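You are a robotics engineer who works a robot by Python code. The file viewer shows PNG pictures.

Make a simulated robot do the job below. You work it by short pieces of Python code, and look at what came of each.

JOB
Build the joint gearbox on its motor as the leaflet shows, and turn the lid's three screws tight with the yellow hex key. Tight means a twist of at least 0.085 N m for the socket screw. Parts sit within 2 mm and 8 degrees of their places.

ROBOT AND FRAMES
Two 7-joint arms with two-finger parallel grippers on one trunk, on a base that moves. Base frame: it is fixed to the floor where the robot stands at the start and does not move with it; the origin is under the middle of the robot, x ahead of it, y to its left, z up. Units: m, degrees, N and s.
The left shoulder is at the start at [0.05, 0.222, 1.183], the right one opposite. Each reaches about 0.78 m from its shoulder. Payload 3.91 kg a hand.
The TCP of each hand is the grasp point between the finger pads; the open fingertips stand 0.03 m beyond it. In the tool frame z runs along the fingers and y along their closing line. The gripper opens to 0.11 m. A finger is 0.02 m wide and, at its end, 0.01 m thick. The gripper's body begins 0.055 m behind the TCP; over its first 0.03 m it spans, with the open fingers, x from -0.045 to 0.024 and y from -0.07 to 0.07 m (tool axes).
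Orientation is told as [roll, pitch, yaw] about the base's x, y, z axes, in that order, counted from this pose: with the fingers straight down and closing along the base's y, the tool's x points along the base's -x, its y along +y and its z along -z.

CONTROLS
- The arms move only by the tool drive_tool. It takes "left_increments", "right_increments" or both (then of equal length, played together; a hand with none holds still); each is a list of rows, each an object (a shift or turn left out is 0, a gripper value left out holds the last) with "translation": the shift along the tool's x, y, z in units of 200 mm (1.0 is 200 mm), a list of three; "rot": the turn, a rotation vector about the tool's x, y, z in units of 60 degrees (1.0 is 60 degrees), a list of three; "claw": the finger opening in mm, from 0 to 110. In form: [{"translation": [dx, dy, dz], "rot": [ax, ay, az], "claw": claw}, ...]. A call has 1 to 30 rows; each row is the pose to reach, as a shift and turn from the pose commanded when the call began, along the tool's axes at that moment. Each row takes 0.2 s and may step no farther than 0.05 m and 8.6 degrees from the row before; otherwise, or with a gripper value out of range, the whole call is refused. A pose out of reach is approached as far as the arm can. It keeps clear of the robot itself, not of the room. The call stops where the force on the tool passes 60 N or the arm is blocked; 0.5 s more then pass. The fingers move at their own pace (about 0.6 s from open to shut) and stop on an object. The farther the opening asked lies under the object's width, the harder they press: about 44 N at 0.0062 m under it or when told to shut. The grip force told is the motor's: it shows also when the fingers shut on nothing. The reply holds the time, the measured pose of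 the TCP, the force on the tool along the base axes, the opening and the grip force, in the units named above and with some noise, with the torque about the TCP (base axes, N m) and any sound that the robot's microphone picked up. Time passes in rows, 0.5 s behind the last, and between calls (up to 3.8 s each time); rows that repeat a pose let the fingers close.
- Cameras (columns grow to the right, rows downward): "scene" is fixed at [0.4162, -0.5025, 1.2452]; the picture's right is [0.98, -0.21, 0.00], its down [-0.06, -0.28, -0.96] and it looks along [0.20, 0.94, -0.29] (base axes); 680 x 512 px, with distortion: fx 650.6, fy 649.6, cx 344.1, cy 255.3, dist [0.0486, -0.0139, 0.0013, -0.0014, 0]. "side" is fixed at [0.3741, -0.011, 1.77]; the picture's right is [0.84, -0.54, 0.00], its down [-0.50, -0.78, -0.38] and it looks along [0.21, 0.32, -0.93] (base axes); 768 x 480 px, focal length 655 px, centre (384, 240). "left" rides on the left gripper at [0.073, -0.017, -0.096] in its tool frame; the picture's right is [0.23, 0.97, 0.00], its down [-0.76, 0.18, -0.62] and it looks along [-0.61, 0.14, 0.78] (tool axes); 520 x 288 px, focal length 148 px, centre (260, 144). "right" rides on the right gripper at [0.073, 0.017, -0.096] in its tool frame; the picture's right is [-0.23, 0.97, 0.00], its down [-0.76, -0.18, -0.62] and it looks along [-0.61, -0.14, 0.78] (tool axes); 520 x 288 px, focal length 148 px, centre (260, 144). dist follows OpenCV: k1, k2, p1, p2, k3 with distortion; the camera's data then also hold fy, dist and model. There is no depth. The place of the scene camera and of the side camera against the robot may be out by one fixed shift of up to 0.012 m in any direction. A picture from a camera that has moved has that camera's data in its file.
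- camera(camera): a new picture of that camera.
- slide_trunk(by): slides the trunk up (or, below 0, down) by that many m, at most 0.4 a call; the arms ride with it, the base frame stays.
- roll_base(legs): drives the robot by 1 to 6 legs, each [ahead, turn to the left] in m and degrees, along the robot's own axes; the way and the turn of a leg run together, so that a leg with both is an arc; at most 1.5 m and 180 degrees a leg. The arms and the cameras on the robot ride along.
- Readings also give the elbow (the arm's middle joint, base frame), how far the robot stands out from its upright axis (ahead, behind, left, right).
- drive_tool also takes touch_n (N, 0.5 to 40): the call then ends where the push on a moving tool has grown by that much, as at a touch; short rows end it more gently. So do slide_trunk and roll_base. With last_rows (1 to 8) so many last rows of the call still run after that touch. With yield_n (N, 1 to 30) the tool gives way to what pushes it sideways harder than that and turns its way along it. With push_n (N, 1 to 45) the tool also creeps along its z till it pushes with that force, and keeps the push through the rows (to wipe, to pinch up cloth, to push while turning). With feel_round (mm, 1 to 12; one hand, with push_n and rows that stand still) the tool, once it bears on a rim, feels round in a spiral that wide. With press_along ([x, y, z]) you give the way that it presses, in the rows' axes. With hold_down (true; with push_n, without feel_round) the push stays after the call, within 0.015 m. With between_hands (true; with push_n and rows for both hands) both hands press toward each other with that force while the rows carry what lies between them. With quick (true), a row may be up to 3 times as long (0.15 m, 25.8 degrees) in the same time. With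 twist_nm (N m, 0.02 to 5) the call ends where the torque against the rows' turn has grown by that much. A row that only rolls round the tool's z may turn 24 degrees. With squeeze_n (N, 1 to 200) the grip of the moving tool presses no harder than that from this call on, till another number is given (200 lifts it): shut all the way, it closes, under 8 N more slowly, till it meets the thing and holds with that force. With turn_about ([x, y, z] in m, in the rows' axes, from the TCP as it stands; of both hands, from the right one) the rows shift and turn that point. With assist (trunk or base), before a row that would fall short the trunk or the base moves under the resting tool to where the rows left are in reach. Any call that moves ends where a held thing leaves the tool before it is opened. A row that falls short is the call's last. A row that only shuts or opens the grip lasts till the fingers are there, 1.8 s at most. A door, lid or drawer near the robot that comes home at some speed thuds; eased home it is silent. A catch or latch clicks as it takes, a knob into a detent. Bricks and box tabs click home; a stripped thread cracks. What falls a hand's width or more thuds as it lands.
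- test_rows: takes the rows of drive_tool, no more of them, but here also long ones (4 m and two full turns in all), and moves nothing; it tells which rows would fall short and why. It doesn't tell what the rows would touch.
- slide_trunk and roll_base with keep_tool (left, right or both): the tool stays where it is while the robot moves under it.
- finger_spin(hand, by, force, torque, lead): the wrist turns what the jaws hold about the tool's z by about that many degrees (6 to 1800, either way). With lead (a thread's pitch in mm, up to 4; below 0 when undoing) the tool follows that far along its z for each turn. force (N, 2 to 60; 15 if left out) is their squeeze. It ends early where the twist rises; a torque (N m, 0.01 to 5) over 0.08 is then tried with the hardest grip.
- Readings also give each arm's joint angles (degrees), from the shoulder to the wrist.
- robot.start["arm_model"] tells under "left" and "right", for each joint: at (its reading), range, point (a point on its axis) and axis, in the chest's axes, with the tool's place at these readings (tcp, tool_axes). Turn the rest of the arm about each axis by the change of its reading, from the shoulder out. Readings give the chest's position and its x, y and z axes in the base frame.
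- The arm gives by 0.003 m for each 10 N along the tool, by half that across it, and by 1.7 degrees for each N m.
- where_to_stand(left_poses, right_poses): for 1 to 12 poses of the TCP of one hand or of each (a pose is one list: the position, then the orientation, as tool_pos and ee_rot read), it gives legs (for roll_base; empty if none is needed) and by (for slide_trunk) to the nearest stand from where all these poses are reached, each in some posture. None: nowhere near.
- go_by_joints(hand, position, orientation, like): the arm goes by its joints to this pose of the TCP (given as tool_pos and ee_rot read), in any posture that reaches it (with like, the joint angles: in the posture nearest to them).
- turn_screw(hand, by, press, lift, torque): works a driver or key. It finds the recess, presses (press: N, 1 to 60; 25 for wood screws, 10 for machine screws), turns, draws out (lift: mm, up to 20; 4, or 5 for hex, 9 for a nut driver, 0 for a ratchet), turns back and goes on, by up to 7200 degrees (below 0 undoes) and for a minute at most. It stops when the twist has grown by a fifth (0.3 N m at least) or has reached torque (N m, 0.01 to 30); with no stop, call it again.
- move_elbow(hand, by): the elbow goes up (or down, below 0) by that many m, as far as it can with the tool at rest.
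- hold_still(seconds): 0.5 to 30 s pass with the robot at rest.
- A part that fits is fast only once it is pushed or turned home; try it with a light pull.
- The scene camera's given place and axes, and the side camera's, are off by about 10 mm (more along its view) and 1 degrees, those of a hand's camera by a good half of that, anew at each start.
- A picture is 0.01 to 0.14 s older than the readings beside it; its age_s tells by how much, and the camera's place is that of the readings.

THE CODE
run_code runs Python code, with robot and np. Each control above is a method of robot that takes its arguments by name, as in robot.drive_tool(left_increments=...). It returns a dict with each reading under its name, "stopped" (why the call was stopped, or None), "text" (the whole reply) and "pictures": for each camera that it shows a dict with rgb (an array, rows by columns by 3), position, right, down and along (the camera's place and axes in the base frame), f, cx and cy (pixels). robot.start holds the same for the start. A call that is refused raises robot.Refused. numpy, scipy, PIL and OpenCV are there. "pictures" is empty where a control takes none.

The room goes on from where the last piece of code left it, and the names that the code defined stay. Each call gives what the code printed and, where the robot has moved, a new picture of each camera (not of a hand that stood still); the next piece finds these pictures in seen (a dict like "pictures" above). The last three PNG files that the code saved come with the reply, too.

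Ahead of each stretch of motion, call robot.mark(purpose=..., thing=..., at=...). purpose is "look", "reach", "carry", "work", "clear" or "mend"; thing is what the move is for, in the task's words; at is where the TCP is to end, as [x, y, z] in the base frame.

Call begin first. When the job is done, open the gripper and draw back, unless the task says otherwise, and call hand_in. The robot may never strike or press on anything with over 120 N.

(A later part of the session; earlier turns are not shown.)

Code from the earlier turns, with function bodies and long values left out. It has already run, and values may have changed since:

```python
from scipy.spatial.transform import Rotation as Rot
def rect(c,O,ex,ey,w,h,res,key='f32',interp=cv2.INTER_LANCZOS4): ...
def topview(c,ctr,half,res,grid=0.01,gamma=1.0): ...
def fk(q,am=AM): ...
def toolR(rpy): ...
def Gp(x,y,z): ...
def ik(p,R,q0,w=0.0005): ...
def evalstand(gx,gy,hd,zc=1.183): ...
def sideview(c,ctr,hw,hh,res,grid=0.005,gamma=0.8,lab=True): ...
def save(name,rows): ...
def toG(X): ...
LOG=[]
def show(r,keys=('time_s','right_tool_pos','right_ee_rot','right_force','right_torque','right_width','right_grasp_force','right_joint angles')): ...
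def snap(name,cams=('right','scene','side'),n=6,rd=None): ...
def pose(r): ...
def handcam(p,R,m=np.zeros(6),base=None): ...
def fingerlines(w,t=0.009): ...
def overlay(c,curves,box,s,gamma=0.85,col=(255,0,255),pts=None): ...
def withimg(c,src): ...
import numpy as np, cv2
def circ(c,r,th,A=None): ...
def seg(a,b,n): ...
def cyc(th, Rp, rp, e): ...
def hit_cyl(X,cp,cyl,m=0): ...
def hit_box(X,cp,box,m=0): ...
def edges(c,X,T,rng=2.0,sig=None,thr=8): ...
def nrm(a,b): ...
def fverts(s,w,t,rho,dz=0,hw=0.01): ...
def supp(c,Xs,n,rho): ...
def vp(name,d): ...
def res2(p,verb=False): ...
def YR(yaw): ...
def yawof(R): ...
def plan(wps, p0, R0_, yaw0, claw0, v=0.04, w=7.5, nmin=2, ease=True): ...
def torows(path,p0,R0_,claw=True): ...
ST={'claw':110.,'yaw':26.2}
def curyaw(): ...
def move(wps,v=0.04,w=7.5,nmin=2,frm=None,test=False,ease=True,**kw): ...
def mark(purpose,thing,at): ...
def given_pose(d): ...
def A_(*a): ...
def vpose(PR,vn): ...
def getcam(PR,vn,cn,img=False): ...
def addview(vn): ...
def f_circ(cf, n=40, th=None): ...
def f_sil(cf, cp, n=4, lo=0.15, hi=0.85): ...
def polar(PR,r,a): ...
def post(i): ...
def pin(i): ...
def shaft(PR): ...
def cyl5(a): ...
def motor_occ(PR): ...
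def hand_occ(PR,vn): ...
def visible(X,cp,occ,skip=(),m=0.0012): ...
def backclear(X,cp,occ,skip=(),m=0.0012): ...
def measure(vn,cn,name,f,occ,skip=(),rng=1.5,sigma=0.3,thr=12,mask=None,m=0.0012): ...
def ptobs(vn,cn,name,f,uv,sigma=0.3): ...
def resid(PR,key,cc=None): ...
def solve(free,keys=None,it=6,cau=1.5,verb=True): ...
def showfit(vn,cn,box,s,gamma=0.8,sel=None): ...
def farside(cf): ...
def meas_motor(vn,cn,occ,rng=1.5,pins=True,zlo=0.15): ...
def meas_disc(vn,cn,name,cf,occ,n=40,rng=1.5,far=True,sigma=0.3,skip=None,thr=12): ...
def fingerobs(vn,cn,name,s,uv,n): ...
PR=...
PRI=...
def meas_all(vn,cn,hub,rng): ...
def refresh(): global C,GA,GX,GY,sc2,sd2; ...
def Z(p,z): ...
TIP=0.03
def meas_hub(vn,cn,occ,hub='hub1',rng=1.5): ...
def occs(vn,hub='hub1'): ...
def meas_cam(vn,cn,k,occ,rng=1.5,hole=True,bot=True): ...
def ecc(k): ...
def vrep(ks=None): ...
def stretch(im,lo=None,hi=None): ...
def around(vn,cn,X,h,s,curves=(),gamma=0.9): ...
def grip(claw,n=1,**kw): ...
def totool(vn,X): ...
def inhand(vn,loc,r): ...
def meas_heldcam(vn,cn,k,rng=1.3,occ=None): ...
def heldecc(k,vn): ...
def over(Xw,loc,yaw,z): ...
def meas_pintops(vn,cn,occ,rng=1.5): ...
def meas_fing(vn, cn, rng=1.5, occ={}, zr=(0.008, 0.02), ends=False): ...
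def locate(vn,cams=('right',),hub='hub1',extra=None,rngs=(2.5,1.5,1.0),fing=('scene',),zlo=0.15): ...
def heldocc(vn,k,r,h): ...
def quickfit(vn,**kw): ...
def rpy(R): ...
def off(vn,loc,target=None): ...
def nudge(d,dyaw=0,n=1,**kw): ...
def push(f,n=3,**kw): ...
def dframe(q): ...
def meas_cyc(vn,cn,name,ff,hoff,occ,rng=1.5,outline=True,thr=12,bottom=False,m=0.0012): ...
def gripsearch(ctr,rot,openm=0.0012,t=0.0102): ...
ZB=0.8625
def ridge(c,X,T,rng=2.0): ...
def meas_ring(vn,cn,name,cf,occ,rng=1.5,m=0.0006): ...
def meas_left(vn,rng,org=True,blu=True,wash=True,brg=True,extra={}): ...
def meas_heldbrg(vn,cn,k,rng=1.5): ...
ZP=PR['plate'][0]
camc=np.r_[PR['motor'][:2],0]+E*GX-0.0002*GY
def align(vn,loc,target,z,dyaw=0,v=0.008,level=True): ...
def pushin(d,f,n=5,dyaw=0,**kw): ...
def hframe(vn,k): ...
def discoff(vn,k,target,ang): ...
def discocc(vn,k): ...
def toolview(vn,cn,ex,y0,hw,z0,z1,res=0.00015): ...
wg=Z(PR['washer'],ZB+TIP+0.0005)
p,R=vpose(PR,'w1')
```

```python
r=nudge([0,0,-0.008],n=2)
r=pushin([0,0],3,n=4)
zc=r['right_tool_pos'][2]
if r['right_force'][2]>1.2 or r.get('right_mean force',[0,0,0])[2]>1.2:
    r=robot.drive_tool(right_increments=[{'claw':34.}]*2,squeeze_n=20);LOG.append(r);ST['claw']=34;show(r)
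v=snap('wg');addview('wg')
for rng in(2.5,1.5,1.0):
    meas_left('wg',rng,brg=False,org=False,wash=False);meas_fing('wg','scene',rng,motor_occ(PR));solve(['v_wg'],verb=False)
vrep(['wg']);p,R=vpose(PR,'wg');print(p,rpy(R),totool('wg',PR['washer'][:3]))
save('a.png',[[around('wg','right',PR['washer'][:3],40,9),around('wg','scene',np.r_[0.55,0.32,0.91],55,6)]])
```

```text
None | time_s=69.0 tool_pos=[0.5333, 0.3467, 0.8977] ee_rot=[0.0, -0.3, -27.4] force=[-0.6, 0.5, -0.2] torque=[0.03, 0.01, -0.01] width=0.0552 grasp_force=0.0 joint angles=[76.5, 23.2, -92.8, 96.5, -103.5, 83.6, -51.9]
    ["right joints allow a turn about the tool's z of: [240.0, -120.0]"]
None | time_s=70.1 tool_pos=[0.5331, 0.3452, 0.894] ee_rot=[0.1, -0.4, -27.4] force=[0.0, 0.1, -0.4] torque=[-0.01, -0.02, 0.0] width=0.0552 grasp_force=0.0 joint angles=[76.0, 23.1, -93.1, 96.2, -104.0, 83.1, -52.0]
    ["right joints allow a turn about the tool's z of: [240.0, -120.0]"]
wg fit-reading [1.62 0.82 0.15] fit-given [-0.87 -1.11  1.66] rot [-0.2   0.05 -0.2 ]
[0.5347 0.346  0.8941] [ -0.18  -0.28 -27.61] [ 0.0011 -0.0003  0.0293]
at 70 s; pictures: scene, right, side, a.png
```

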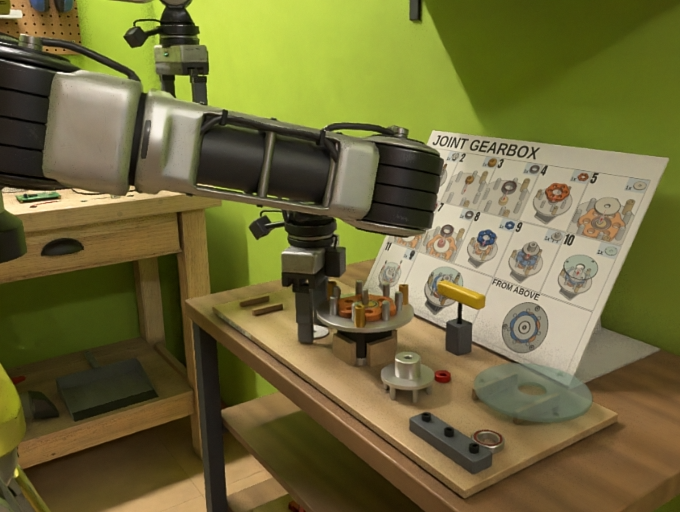

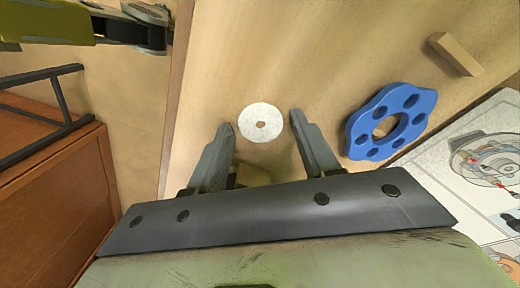

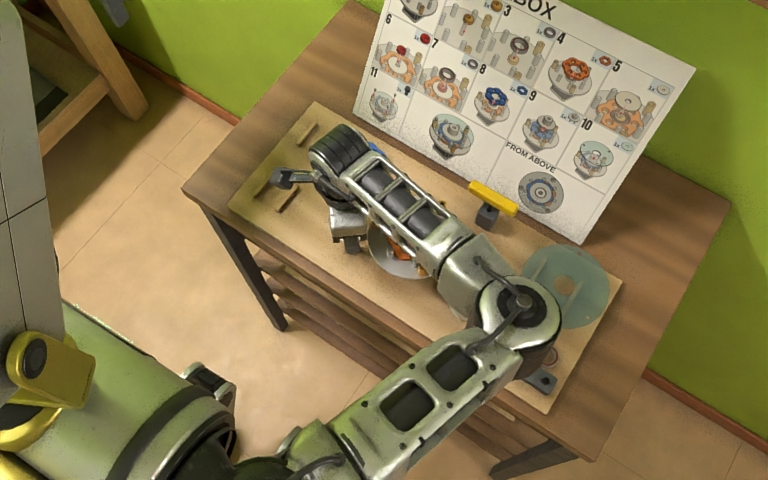

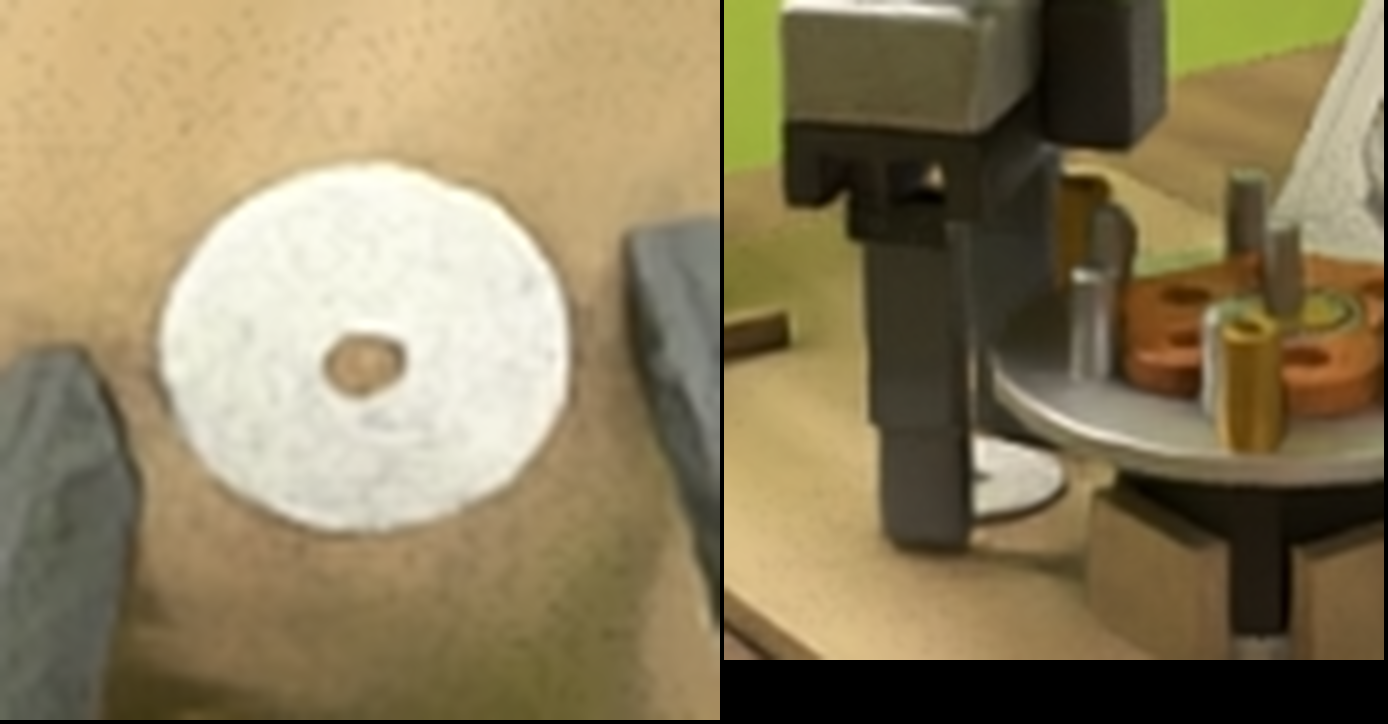

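```python
r=pushin([0,0],3,n=5)
print({k:v for k,v in r.items() if 'mean' in k})
if r['right_force'][2]>1.5 or r.get('right_mean force',[0,0,0])[2]>1.5:
    r=robot.drive_tool(right_increments=[{'claw':34.}]*2,squeeze_n=20);LOG.append(r);ST['claw']=34;show(r)
v=snap('wg');addview('wg')
for rng in(2.5,1.5,1.0):
    meas_left('wg',rng,brg=False,org=False,wash=False);meas_fing('wg','scene',rng,motor_occ(PR));solve(['v_wg'],verb=False)
vrep(['wg']);p,R=vpose(PR,'wg');print(p,rpy(R),totool('wg',PR['washer'][:3]))
save('a.png',[[around('wg','right',PR['washer'][:3],40,9),around('wg','scene',np.r_[0.55,0.32,0.91],55,6)]])
```

```text
None | time_s=71.2 tool_pos=[0.5326, 0.3477, 0.8918] ee_rot=[0.1, -0.3, -27.4] force=[-0.7, -1.1, 2.8] torque=[0.0, -0.02, -0.04] width=0.0552 grasp_force=0.1 joint angles=[75.8, 23.0, -93.2, 95.9, -104.1, 82.9, -52.2]
    ["right joints allow a turn about the tool's z of: [240.0, -120.0]"]
{'left_mean force': [0.2, -0.41, -0.41], 'right_mean force': [0.21, -0.45, 2.7]}
None | time_s=72.6 tool_pos=[0.5325, 0.348, 0.8919] ee_rot=[0.1, -0.3, -27.4] force=[-0.6, 0.0, 2.4] torque=[-0.04, -0.02, 0.01] width=0.042 grasp_force=17.1 joint angles=[75.8, 23.0, -93.2, 95.9, -104.1, 82.9, -52.2]
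    ["right joints allow a turn about the tool's z of: [240.0, -120.0]"]
wg fit-reading [ 2.25 -1.53  0.55] fit-given [-1.93 -2.41  0.7 ] rot [-0.14  0.05 -0.2 ]
[0.5347 0.3465 0.8924] [ -0.17  -0.21 -27.62] [ 0.0009 -0.0007  0.0276]
at 73 s; pictures: scene, right, side, a.png
```

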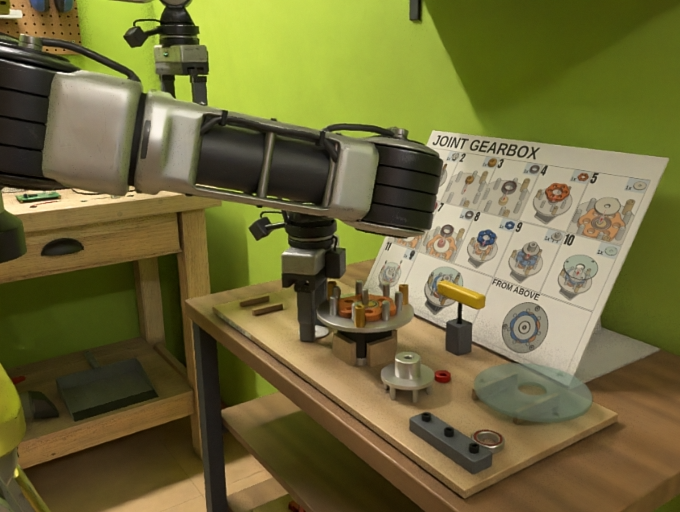

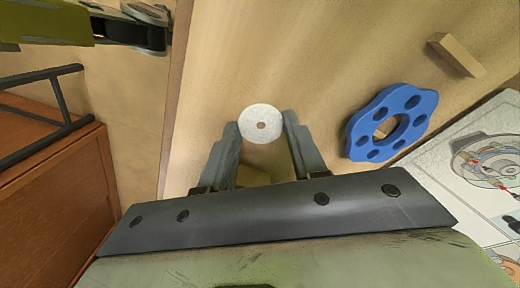

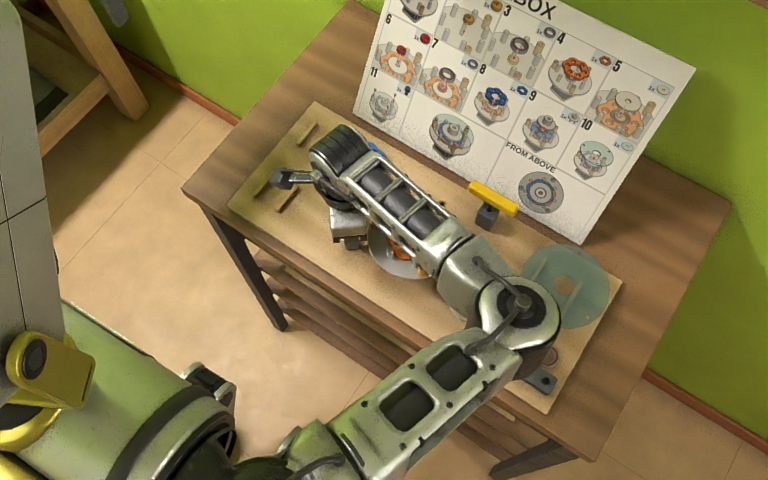

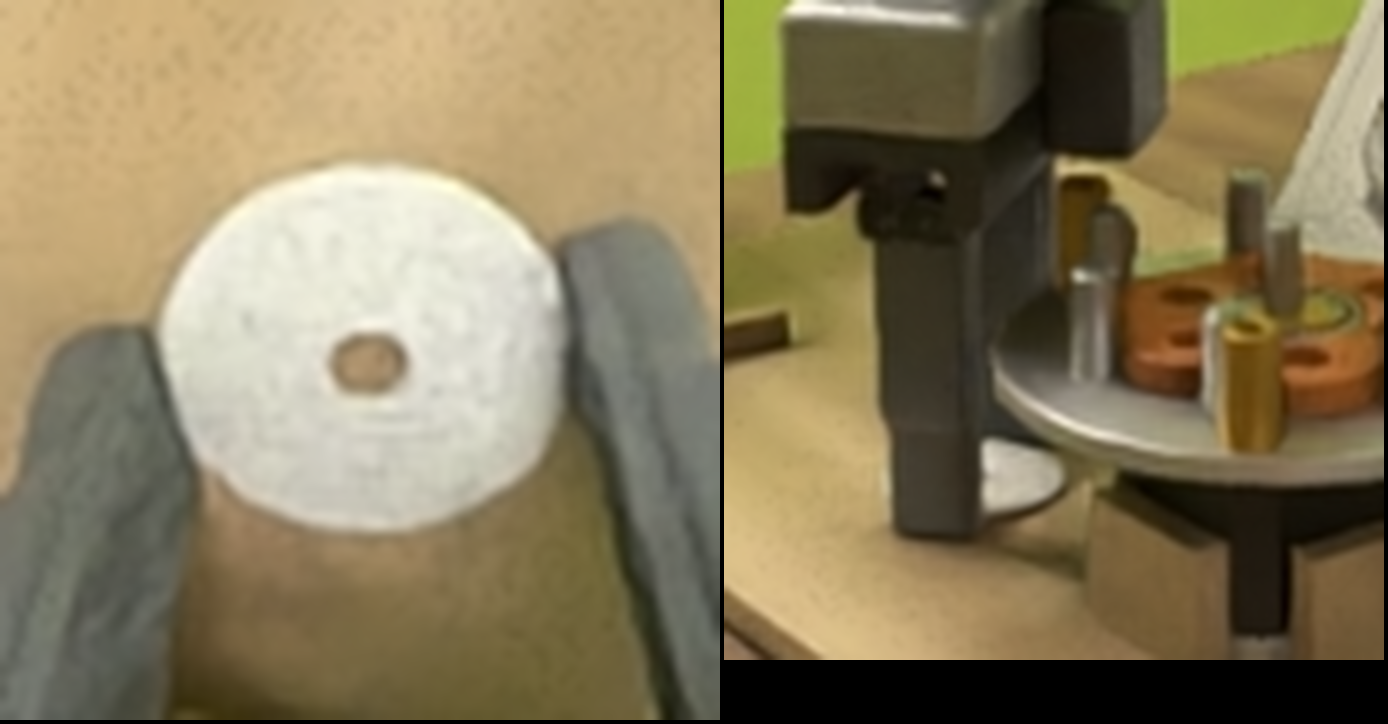

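```python
def wframe(vn,k):
    def cf(PR):
        p,R=vpose(PR,vn);q=PR[k];return p+R@q[:3],PR['washer'][3],R@Rot.from_rotvec([q[3],q[4],0]).as_matrix()
    return cf
def meas_heldw(vn,k,rng):
    cf=wframe(vn,k);occ=hand_occ(PR,vn)
    measure(vn,'right',k+'o',f_circ(cf,48),occ,(),rng,0.3,10,m=0.0005)
    measure(vn,'right',k+'h',f_circ(lambda PR:(cf(PR)[0],0.004,cf(PR)[2]),14),occ,(),1.0,0.6,10)
PR['hw']=A_(0.0009,0,0.0277,0,0);PRI['hw']=(PR['hw'].copy(),A_(.002,.0006,.0004,.005,.01))
for rng in(1.5,1): meas_heldw('wg','hw',rng);solve(['hw'],verb=rng==1)
sh=np.r_[PR['motor'][:2],0];lw=A_(PR['hw'][0],PR['hw'][1],0.030)
t=over(sh,lw,-27,PR['shaft'][1]+0.005+0.030)
mark('carry','washer',t)
r=move([(Z(p,0.935),-27),(Z(p,0.975),-27),(Z(0.75*p+0.25*t,0.996),-27),(Z(0.1*p+0.9*t,0.996),-27),(t,-27)],v=0.024,frm=(p-[0,0,0.0015],R));print(t)
def orgocc(PR): return {'org':(camc[0],camc[1],0.040,ZP,ZP+0.0072)}
p,R=quickfit('w2',extra=lambda PR:{**heldocc('w2','hw',0.0215,0.0024)(PR),**orgocc(PR)},zlo=0.4)
PR['hw2']=PR['hw'].copy();PRI['hw2']=(PR['hw'].copy(),A_(.002,.0006,.0004,.005,.05))
for rng in(1.5,1): meas_heldw('w2','hw2',rng);solve(['hw2'],verb=rng==1)
lw=A_(PR['hw2'][0],PR['hw2'][1],0.030);d=off('w2',lw)
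save('a.png',[[showfit('w2','right',(195,30,345,165),6),around('w2','scene',np.r_[PR['motor'][:2],0.945],35,8)]])
```

```text
n 56 mad 0.33
   hw [ 0.0007 -0.      0.0272  0.0017 -0.0181] +- [0.16 0.08 0.29 4.58 6.79]
None | time_s=75.1 tool_pos=[0.5924, 0.2668, 0.9856] ee_rot=[0.1, 0.2, -26.7] force=[-0.8, 0.9, -0.5] torque=[0.0, 0.0, 0.01] width=0.042 grasp_force=16.7 joint angles=[83.9, 40.0, -85.5, 103.7, -94.3, 91.4, -63.7]
    ["right joints allow a turn about the tool's z of: [230.0, -100.0]"]
[0.5916 0.2672 0.9855]
w2 fit-reading [-0.19  0.3  -0.13] fit-given [-1.28 -0.96  0.31] rot [ 0.07 -0.09  0.04]
n 56 mad 0.39
   hw2 [ 0.0008 -0.0001  0.0274  0.0027 -0.0316] +- [0.17 0.08 0.32 4.57 9.24]
offset G (mm) 0.28 0.34 z 0.9555 rpy [  0.15   0.12 -26.51]
at 75 s; pictures: scene, right, side, a.png
```

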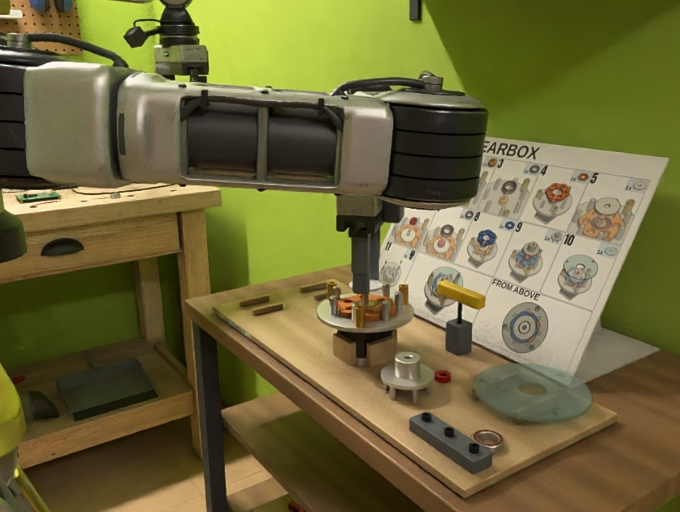

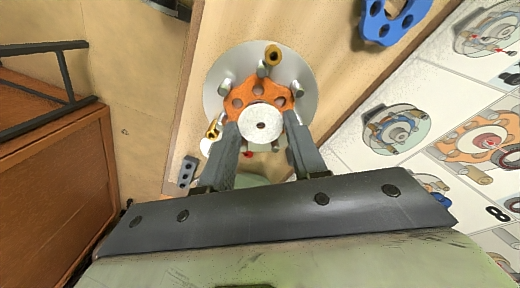

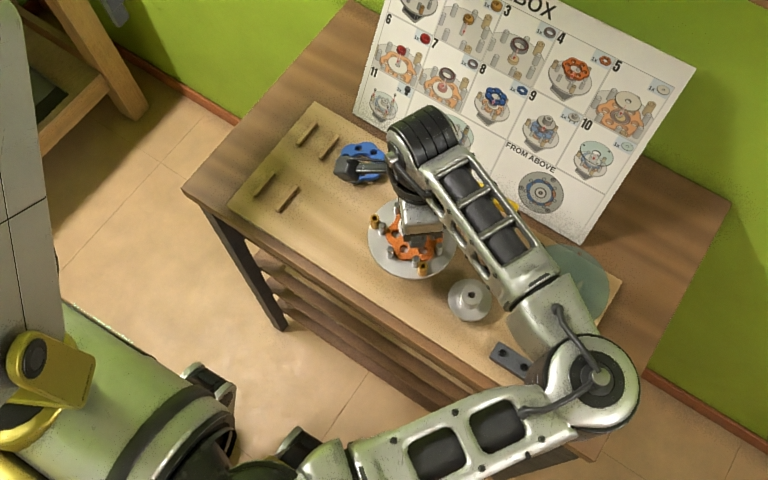

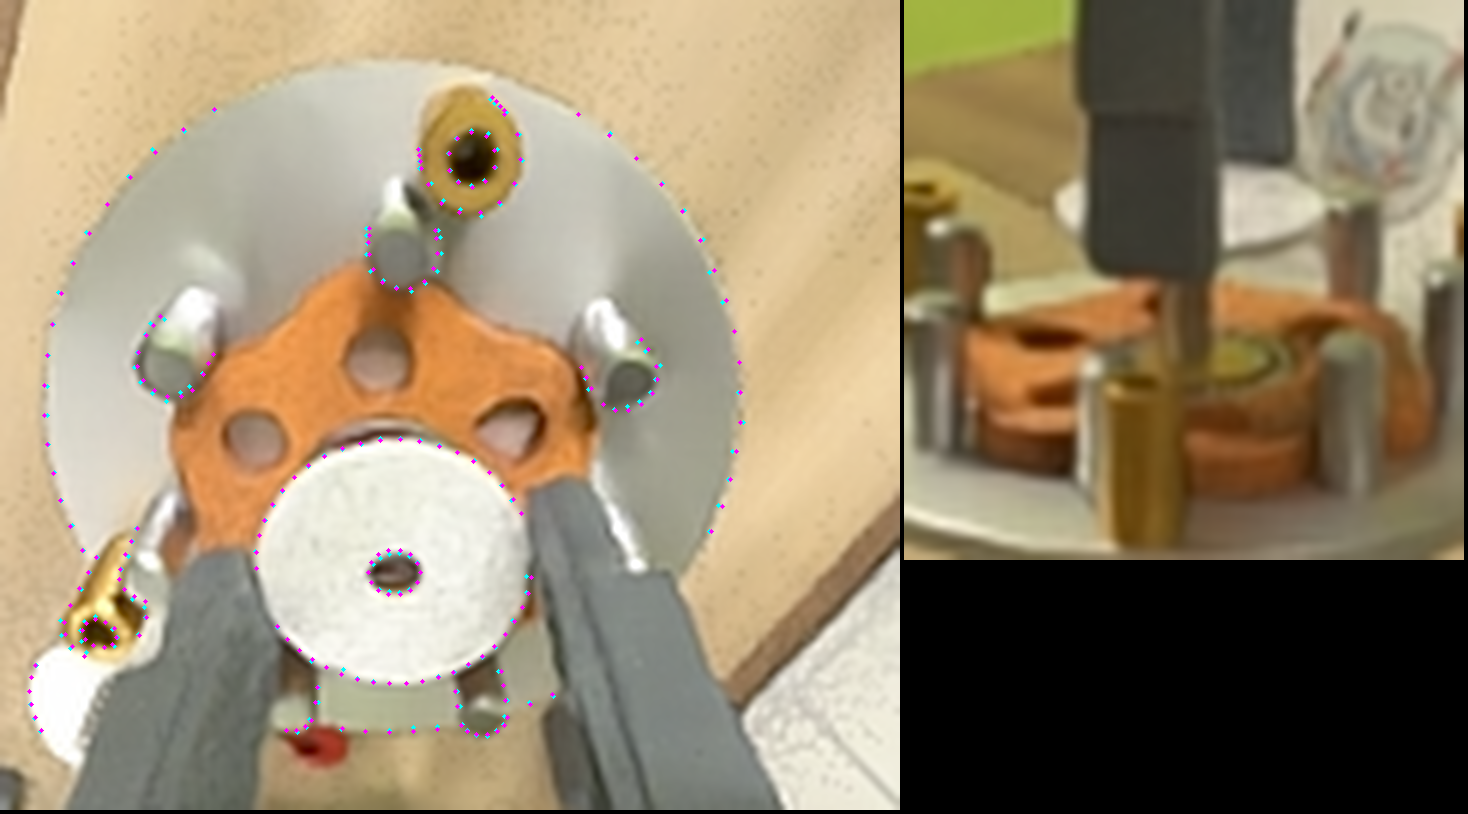

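```python
mark('work','washer',Z(p,ZP+0.0072+0.030))
r=pushin(-0.5*d,5,n=14)
p,R=quickfit('w3',extra=lambda PR:{**heldocc('w3','hw',0.0215,0.0024)(PR),**orgocc(PR)},zlo=0.4)
PR['hw3']=PR['hw2'].copy();PRI['hw3']=(PR['hw2'].copy(),A_(.002,.0006,.001,.01,.05))
for rng in(1.5,1): meas_heldw('w3','hw3',rng);solve(['hw3'],verb=rng==1)
d=off('w3',A_(PR['hw3'][0],PR['hw3'][1],0.030))
save('a.png',[[around('w3','right',np.r_[PR['motor'][:2],0.935],45,8),around('w3','scene',np.r_[PR['motor'][:2],0.94],40,8)]])
```

```text
None | time_s=78.1 tool_pos=[0.5919, 0.2671, 0.9704] ee_rot=[0.1, 0.3, -26.8] force=[-2.2, 0.6, 1.7] torque=[0.04, 0.1, 0.03] width=0.042 grasp_force=16.5 joint angles=[82.3, 39.9, -86.4, 103.3, -95.8, 89.8, -63.9]
    ["right joints allow a turn about the tool's z of: [240.0, -100.0]"]
w3 fit-reading [-0.14  0.3  -0.19] fit-given [-2.75 -0.92  0.69] rot [ 0.08 -0.08 -0.06]
n 56 mad 0.34
   hw3 [ 0.0003 -0.0003  0.0282  0.0018  0.0281] +- [0.23 0.09 0.43 7.03 9.68]
offset G (mm) 0.18 0.25 z 0.9402 rpy [  0.24   0.32 -26.69]
at 78 s; pictures: scene, right, side, a.png
```

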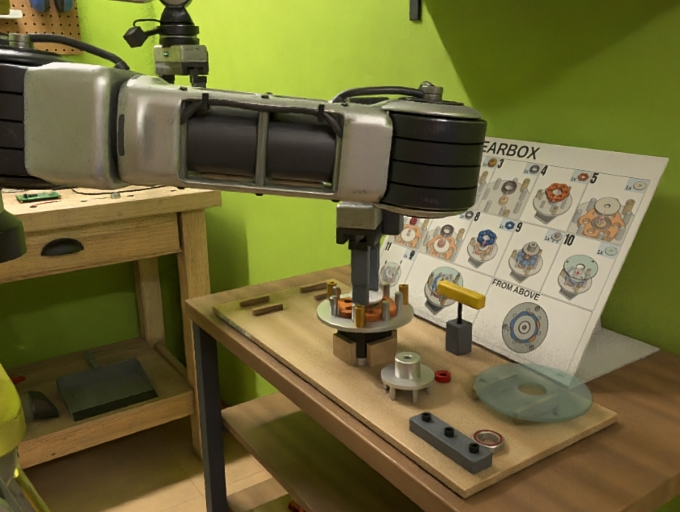

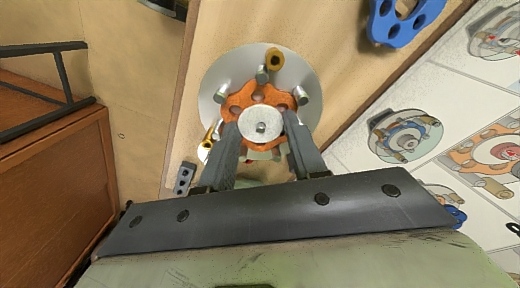

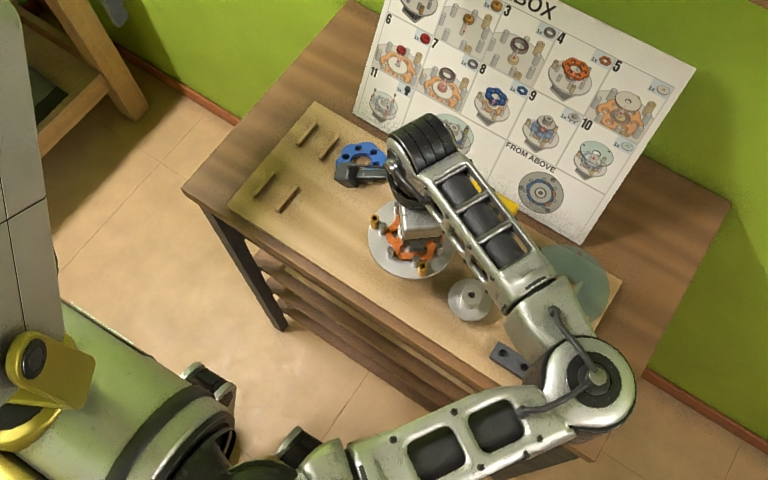

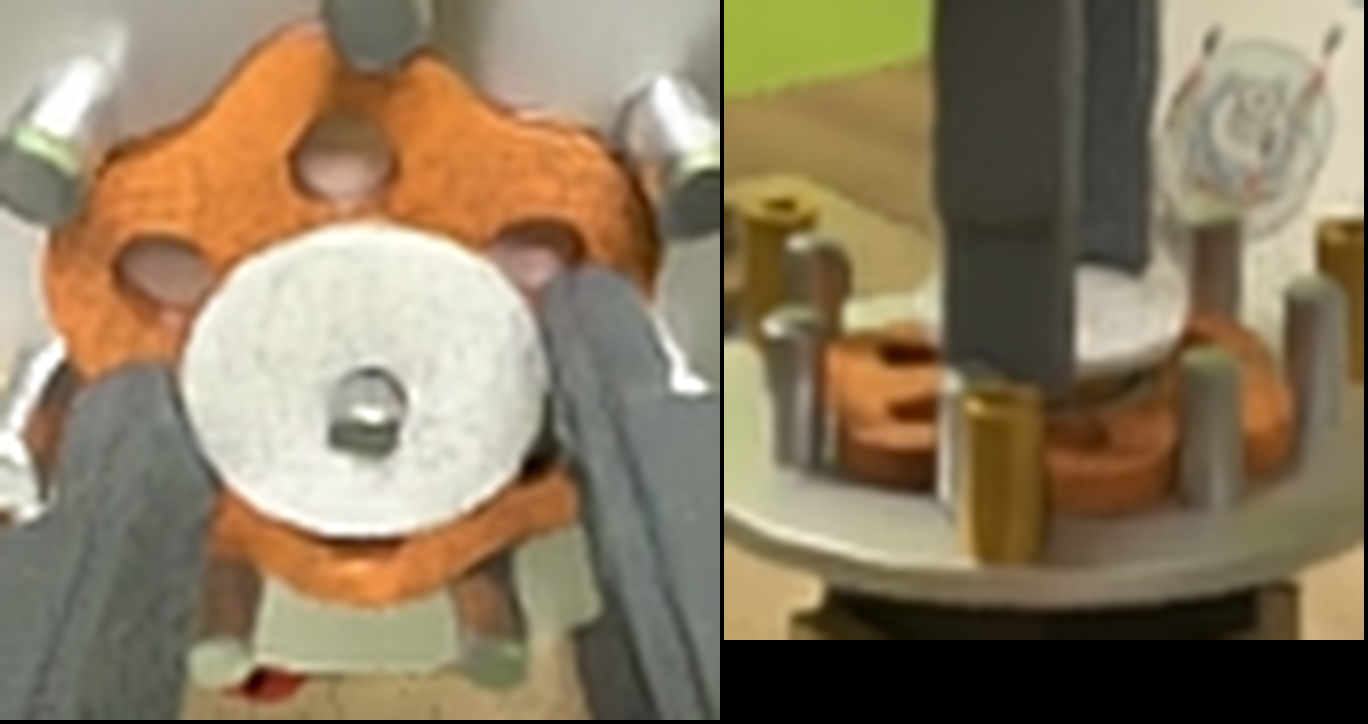

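```python
r=pushin([-0.0003,0.0001],6,n=9)
p,R=quickfit('w4',extra=lambda PR:{**heldocc('w4','hw',0.0215,0.0024)(PR),**orgocc(PR)},zlo=0.4)
PR['hw4']=PR['hw3'].copy();PRI['hw4']=(PR['hw3'].copy(),A_(.002,.0006,.001,.01,.05))
for rng in(1.5,1): meas_heldw('w4','hw4',rng);solve(['hw4'],verb=rng==1)
d=off('w4',A_(PR['hw4'][0],PR['hw4'][1],0.030))
save('a.png',[[around('w4','right',np.r_[PR['motor'][:2],0.935],45,8),around('w4','scene',np.r_[PR['motor'][:2],0.94],40,8)]])
```

```text
None | time_s=80.1 tool_pos=[0.5914, 0.266, 0.9604] ee_rot=[0.1, 0.1, -26.8] force=[0.6, -1.1, 4.4] torque=[-0.05, 0.05, -0.02] width=0.0419 grasp_force=16.3 joint angles=[81.5, 39.7, -86.9, 103.1, -96.8, 89.1, -63.9]
    ["right joints allow a turn about the tool's z of: [240.0, -100.0]"]
w4 fit-reading [0.33 1.52 1.6 ] fit-given [-1.79 -1.09  1.26] rot [ 0.13 -0.05 -0.01]
n 54 mad 0.58
   hw4 [ 0.0001 -0.0005  0.0285  0.0079 -0.0482] +- [ 0.25  0.09  0.49  7.87 12.08]
offset G (mm) 0.49 0.29 z 0.932 rpy [  0.11   0.06 -26.68]
at 80 s; pictures: scene, right, side, a.png
```

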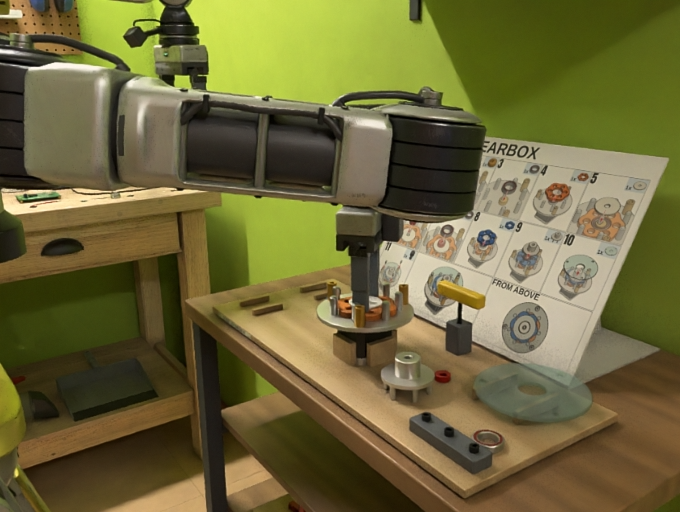

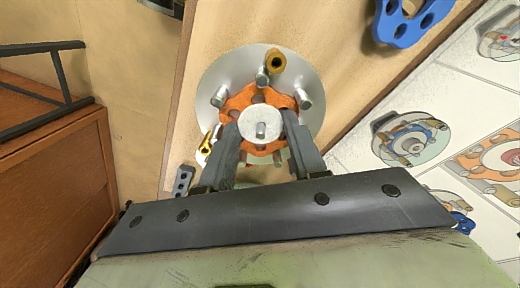

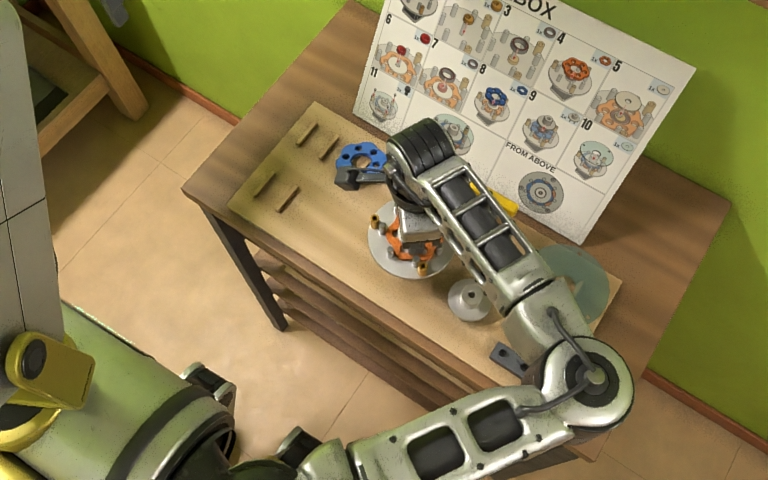

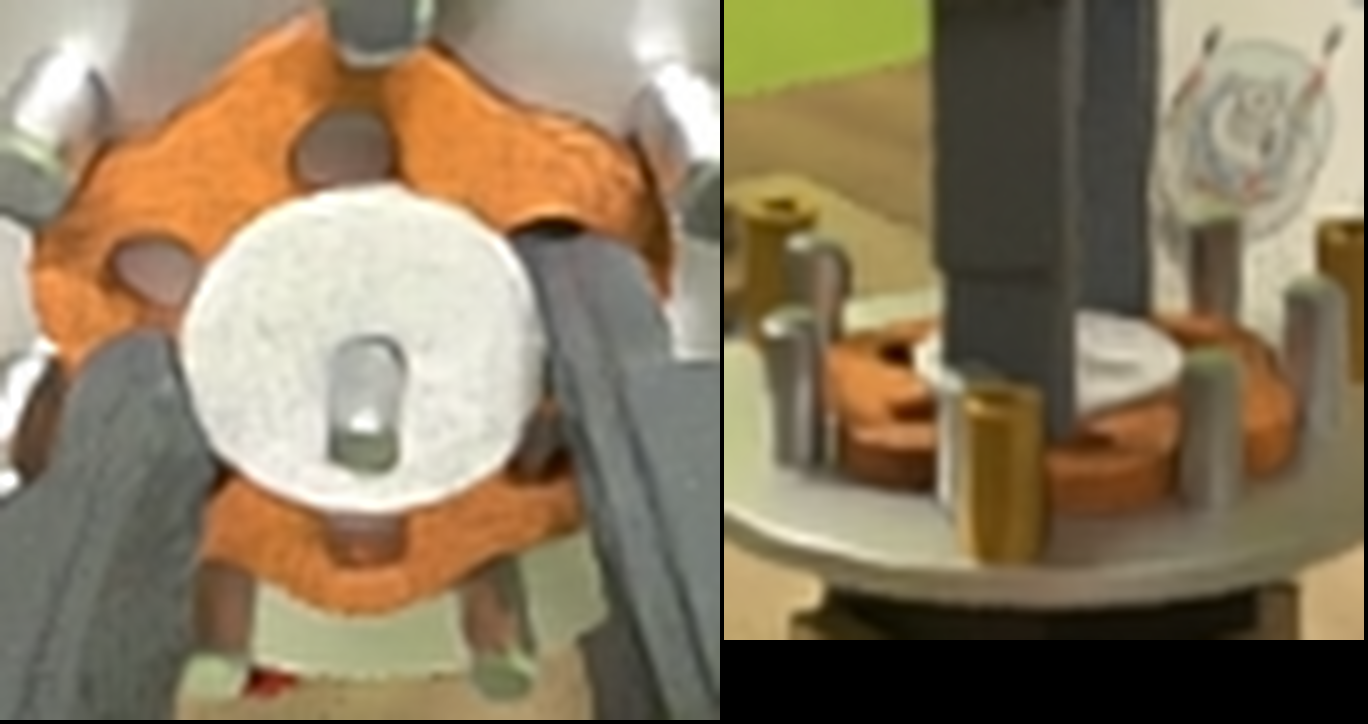

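```python
p,R=vpose(PR,'w4')
mark('clear','washer',Z(p,0.99))
r=grip(47,squeeze_n=200)
rg=Z(PR['cam2'],ZB+0.0015+TIP)
mark('reach','red cam',rg)
r=move([(Z(p,0.984),-26.5),(Z(0.8*p+0.2*rg,0.995),-21,44),(Z(0.05*p+0.95*rg,0.975),-3,32),(Z(rg,0.94),2,31),(Z(rg,0.912),2,31)],v=0.026,frm=(p-[0,0,0.001],R));print(rg)
v=snap('r1');addview('r1')
for rng in(2.5,1.5,1.0):
    occ=occs('r1');meas_hub('r1','right',occ,rng=rng);meas_cam('r1','right','cam2',occ,rng);meas_motor('r1','right',occ,rng);meas_pintops('r1','right',occ,rng);meas_fing('r1','scene',rng,motor_occ(PR));solve(['v_r1'],verb=False)
solve(['v_r1','cam2']);ecc('cam2')
vrep(['r1']);p,R=vpose(PR,'r1');print(p,rpy(R),totool('r1',np.r_[PR['cam2'][:2],0.87]))
ct=np.r_[PR['cam2'][:2],PR['camd'][2]]
save('a.png',[[topview(getcam(PR,k,'right',True),ct,0.014,0.00005,0.005,0.6) for k in ks] for ks in(('r1','g1'),('push','c2'))])
save('b.png',[[around('r1','scene',np.r_[PR['motor'][:2],0.94],45,8),around('r1','side',np.r_[PR['motor'][:2],0.94],45,8)]])
```

```text
None | time_s=81.1 tool_pos=[0.5914, 0.2658, 0.9604] ee_rot=[0.1, 0.1, -26.7] force=[-0.2, 0.4, 0.9] torque=[-0.05, -0.01, -0.01] width=0.0467 grasp_force=0.0 joint angles=[81.5, 39.8, -86.9, 103.3, -96.9, 89.1, -63.8]
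    ["right joints allow a turn about the tool's z of: [240.0, -100.0]"]
None | time_s=83.5 tool_pos=[0.6647, 0.1767, 0.9108] ee_rot=[0.4, 0.1, 1.8] force=[0.8, -1.1, -0.5] torque=[0.01, -0.01, 0.01] width=0.0306 grasp_force=0.0 joint angles=[75.7, 52.3, -87.5, 95.6, -99.5, 81.7, -112.0]
    ["right joints allow a turn about the tool's z of: [280.0, -60.0]"]
[0.6651 0.1759 0.894 ]
n 359 mad 0.54
   v_r1 [-0.0006 -0.0008  0.0006 -0.0011 -0.0006 -0.0007] +- [0.04 0.05 0.06 0.76 0.99 0.67]
   cam2 [0.6651 0.1759 0.6647 0.1741] +- [0.05 0.06 0.09 0.09]
cam2 [0.665  0.1759 0.6647 0.1741] ecc 0.0017924407471724304 G angle 145.14341081553465 [0.1134 0.0322 0.    ]
r1 fit-reading [-0.14  0.31  0.37] fit-given [-1.04 -1.92  0.93] rot [-0.06 -0.03 -0.04]
[0.6646 0.177  0.9112] [ 0.45 -0.01  1.9 ] [-0.0005 -0.0015  0.0412]
at 84 s; pictures: scene, right, side, a.png, b.png
```

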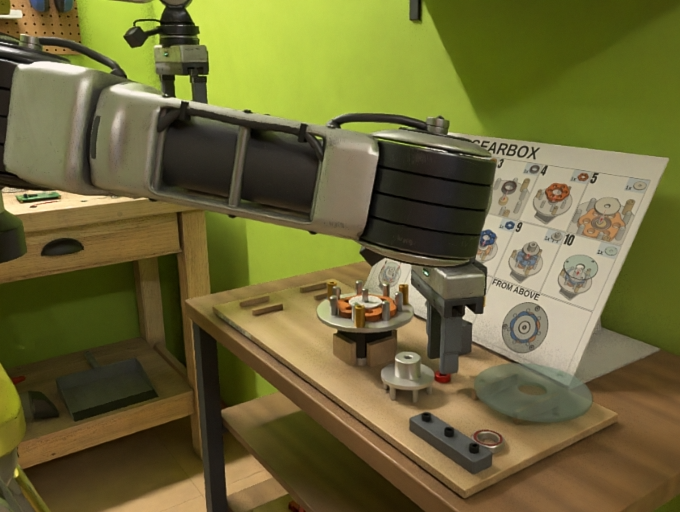

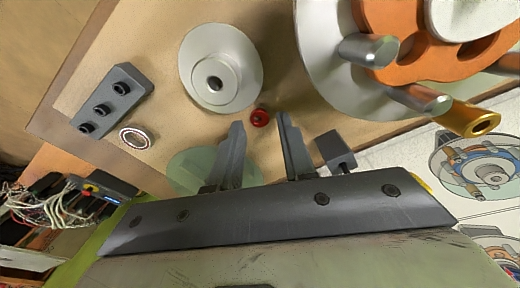

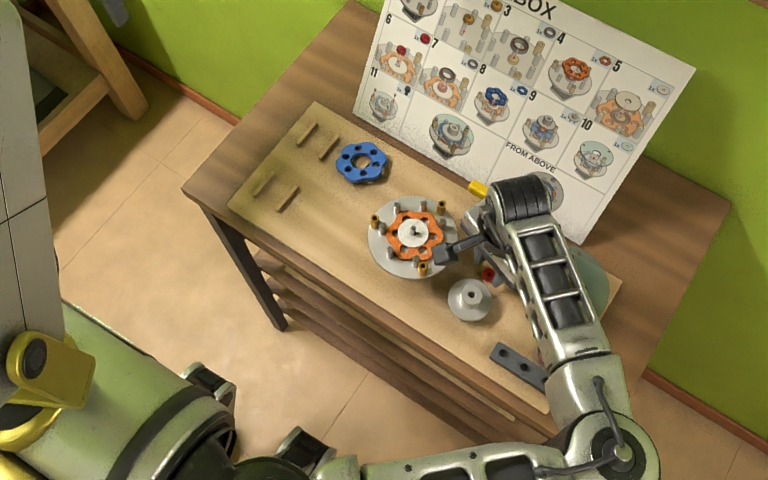

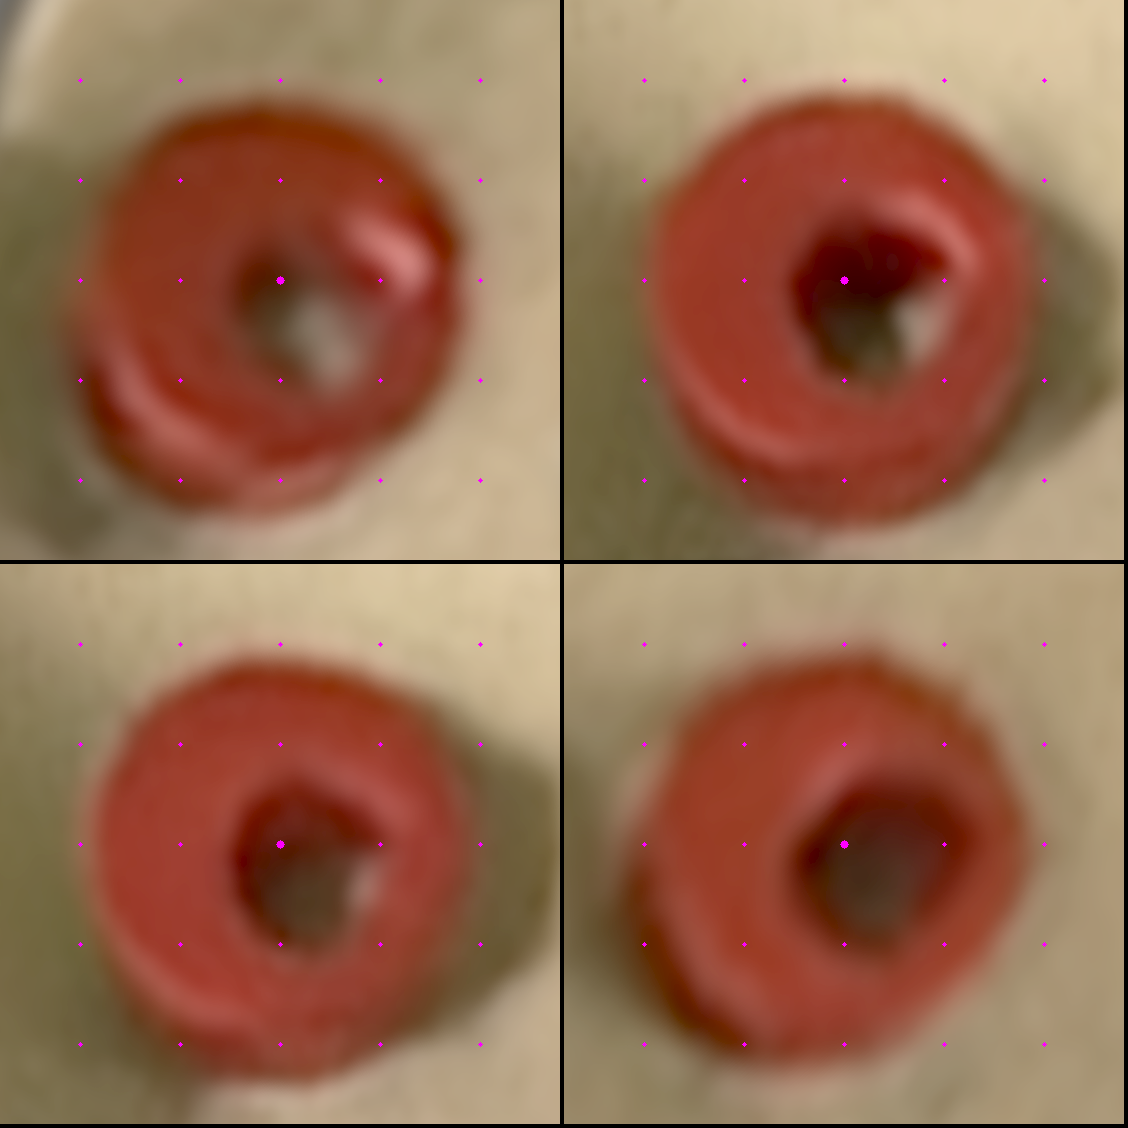

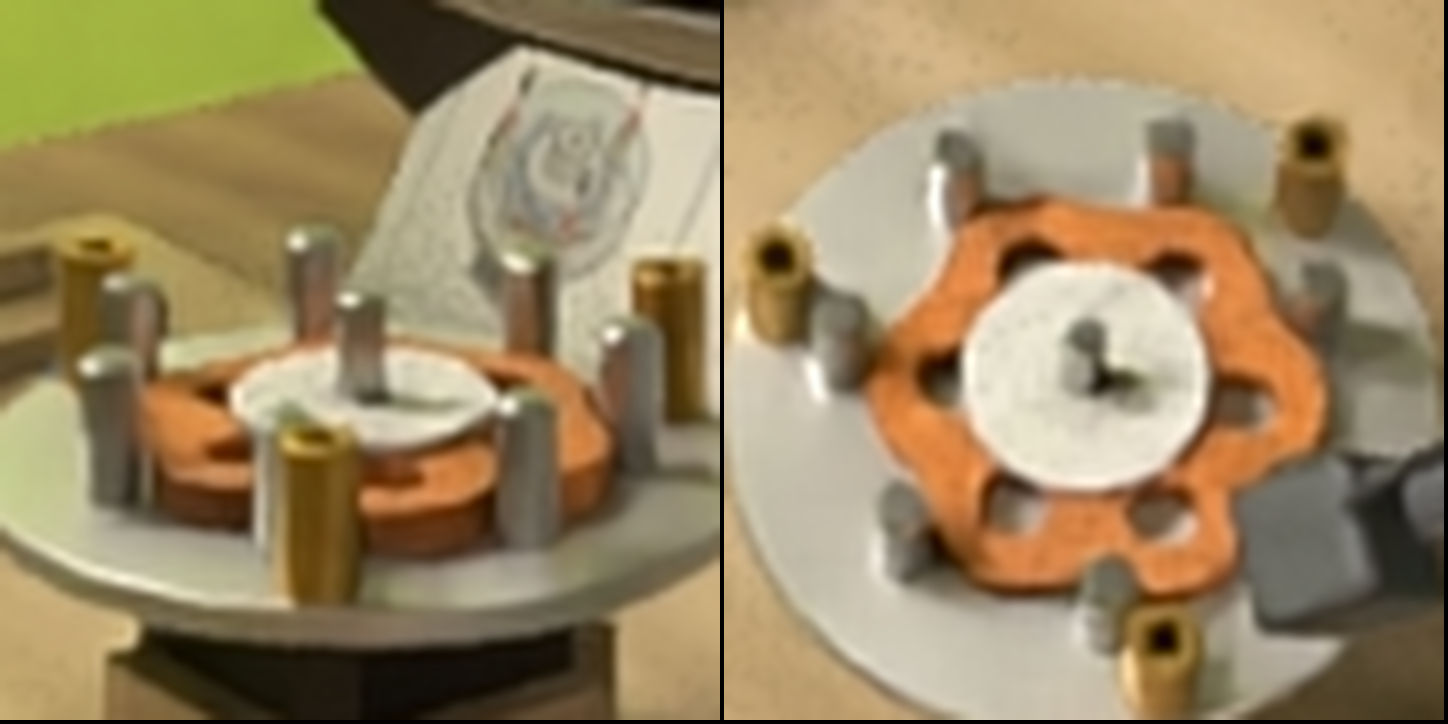

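```python
dd_=Z(rg-p,0)
r=move([(Z(p+0.75*dd_,0.902),2,28),(Z(p+0.75*dd_,rg[2]),2,27)],v=0.008,frm=(p,R))
r=grip(8)
v=snap('rg');addview('rg')
for rng in(2.5,1.5,1.0):
    occ=occs('rg');meas_hub('rg','right',occ,rng=rng);meas_motor('rg','right',occ,rng);meas_pintops('rg','right',occ,rng);meas_fing('rg','scene',rng,motor_occ(PR));solve(['v_rg'],verb=False)
vrep(['rg']);p,R=vpose(PR,'rg');print(p,rpy(R))
a=totool('rg',np.r_[PR['cam2'][:2],PR['camd'][2]]);b=totool('rg',np.r_[PR['cam2'][2:],PR['camd'][2]]);print(a,b)
PR['hc2']=np.r_[a[0],0,a[2],b[0],b[1]-a[1]];PRI['hc2']=(PR['hc2'].copy(),A_(.002,.0005,.0003,.002,.002))
for rng in(1.5,1.0): meas_heldcam('rg','right','hc2',rng);solve(['hc2'],verb=rng==1)
heldecc('hc2','rg')
save('a.png',[[showfit('rg','right',(245,108,279,142),17),topview(getcam(PR,'rg','right',True),p+R@PR['hc2'][:3],0.014,0.00005,0.005,0.6)]])
```

```text
None | time_s=84.6 tool_pos=[0.6657, 0.1769, 0.8934] ee_rot=[-0.2, 0.1, 1.9] force=[0.1, 0.3, 0.0] torque=[0.03, -0.01, -0.01] width=0.0277 grasp_force=0.1 joint angles=[74.0, 51.5, -88.3, 94.0, -100.7, 80.0, -112.4]
    ["right joints allow a turn about the tool's z of: [290.0, -60.0]"]
None | time_s=85.1 tool_pos=[0.6656, 0.1769, 0.8933] ee_rot=[-0.2, 0.1, 1.9] force=[0.3, 0.7, -0.4] torque=[0.0, 0.03, 0.0] width=0.0179 grasp_force=44.1 joint angles=[74.0, 51.5, -88.3, 94.0, -100.8, 80.0, -112.4]
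    ["right joints allow a turn about the tool's z of: [290.0, -60.0]"]
rg fit-reading [-0.32 -0.81  0.27] fit-given [-0.78 -1.41  0.91] rot [-0.02 -0.01 -0.02]
[0.6653 0.1761 0.8936] [-0.17  0.05  1.89]
[ 0.0002 -0.0001  0.0236] [ 0.0006 -0.0019  0.0236]
n 32 mad 0.28
   hc2 [ 0.0002 -0.0003  0.0236  0.0006 -0.0024] +- [0.21 0.19 0.29 0.23 0.21]
ecc 0.002084623918827909 G angle 148.57717226953147
at 85 s; pictures: scene, right, side, a.png
```

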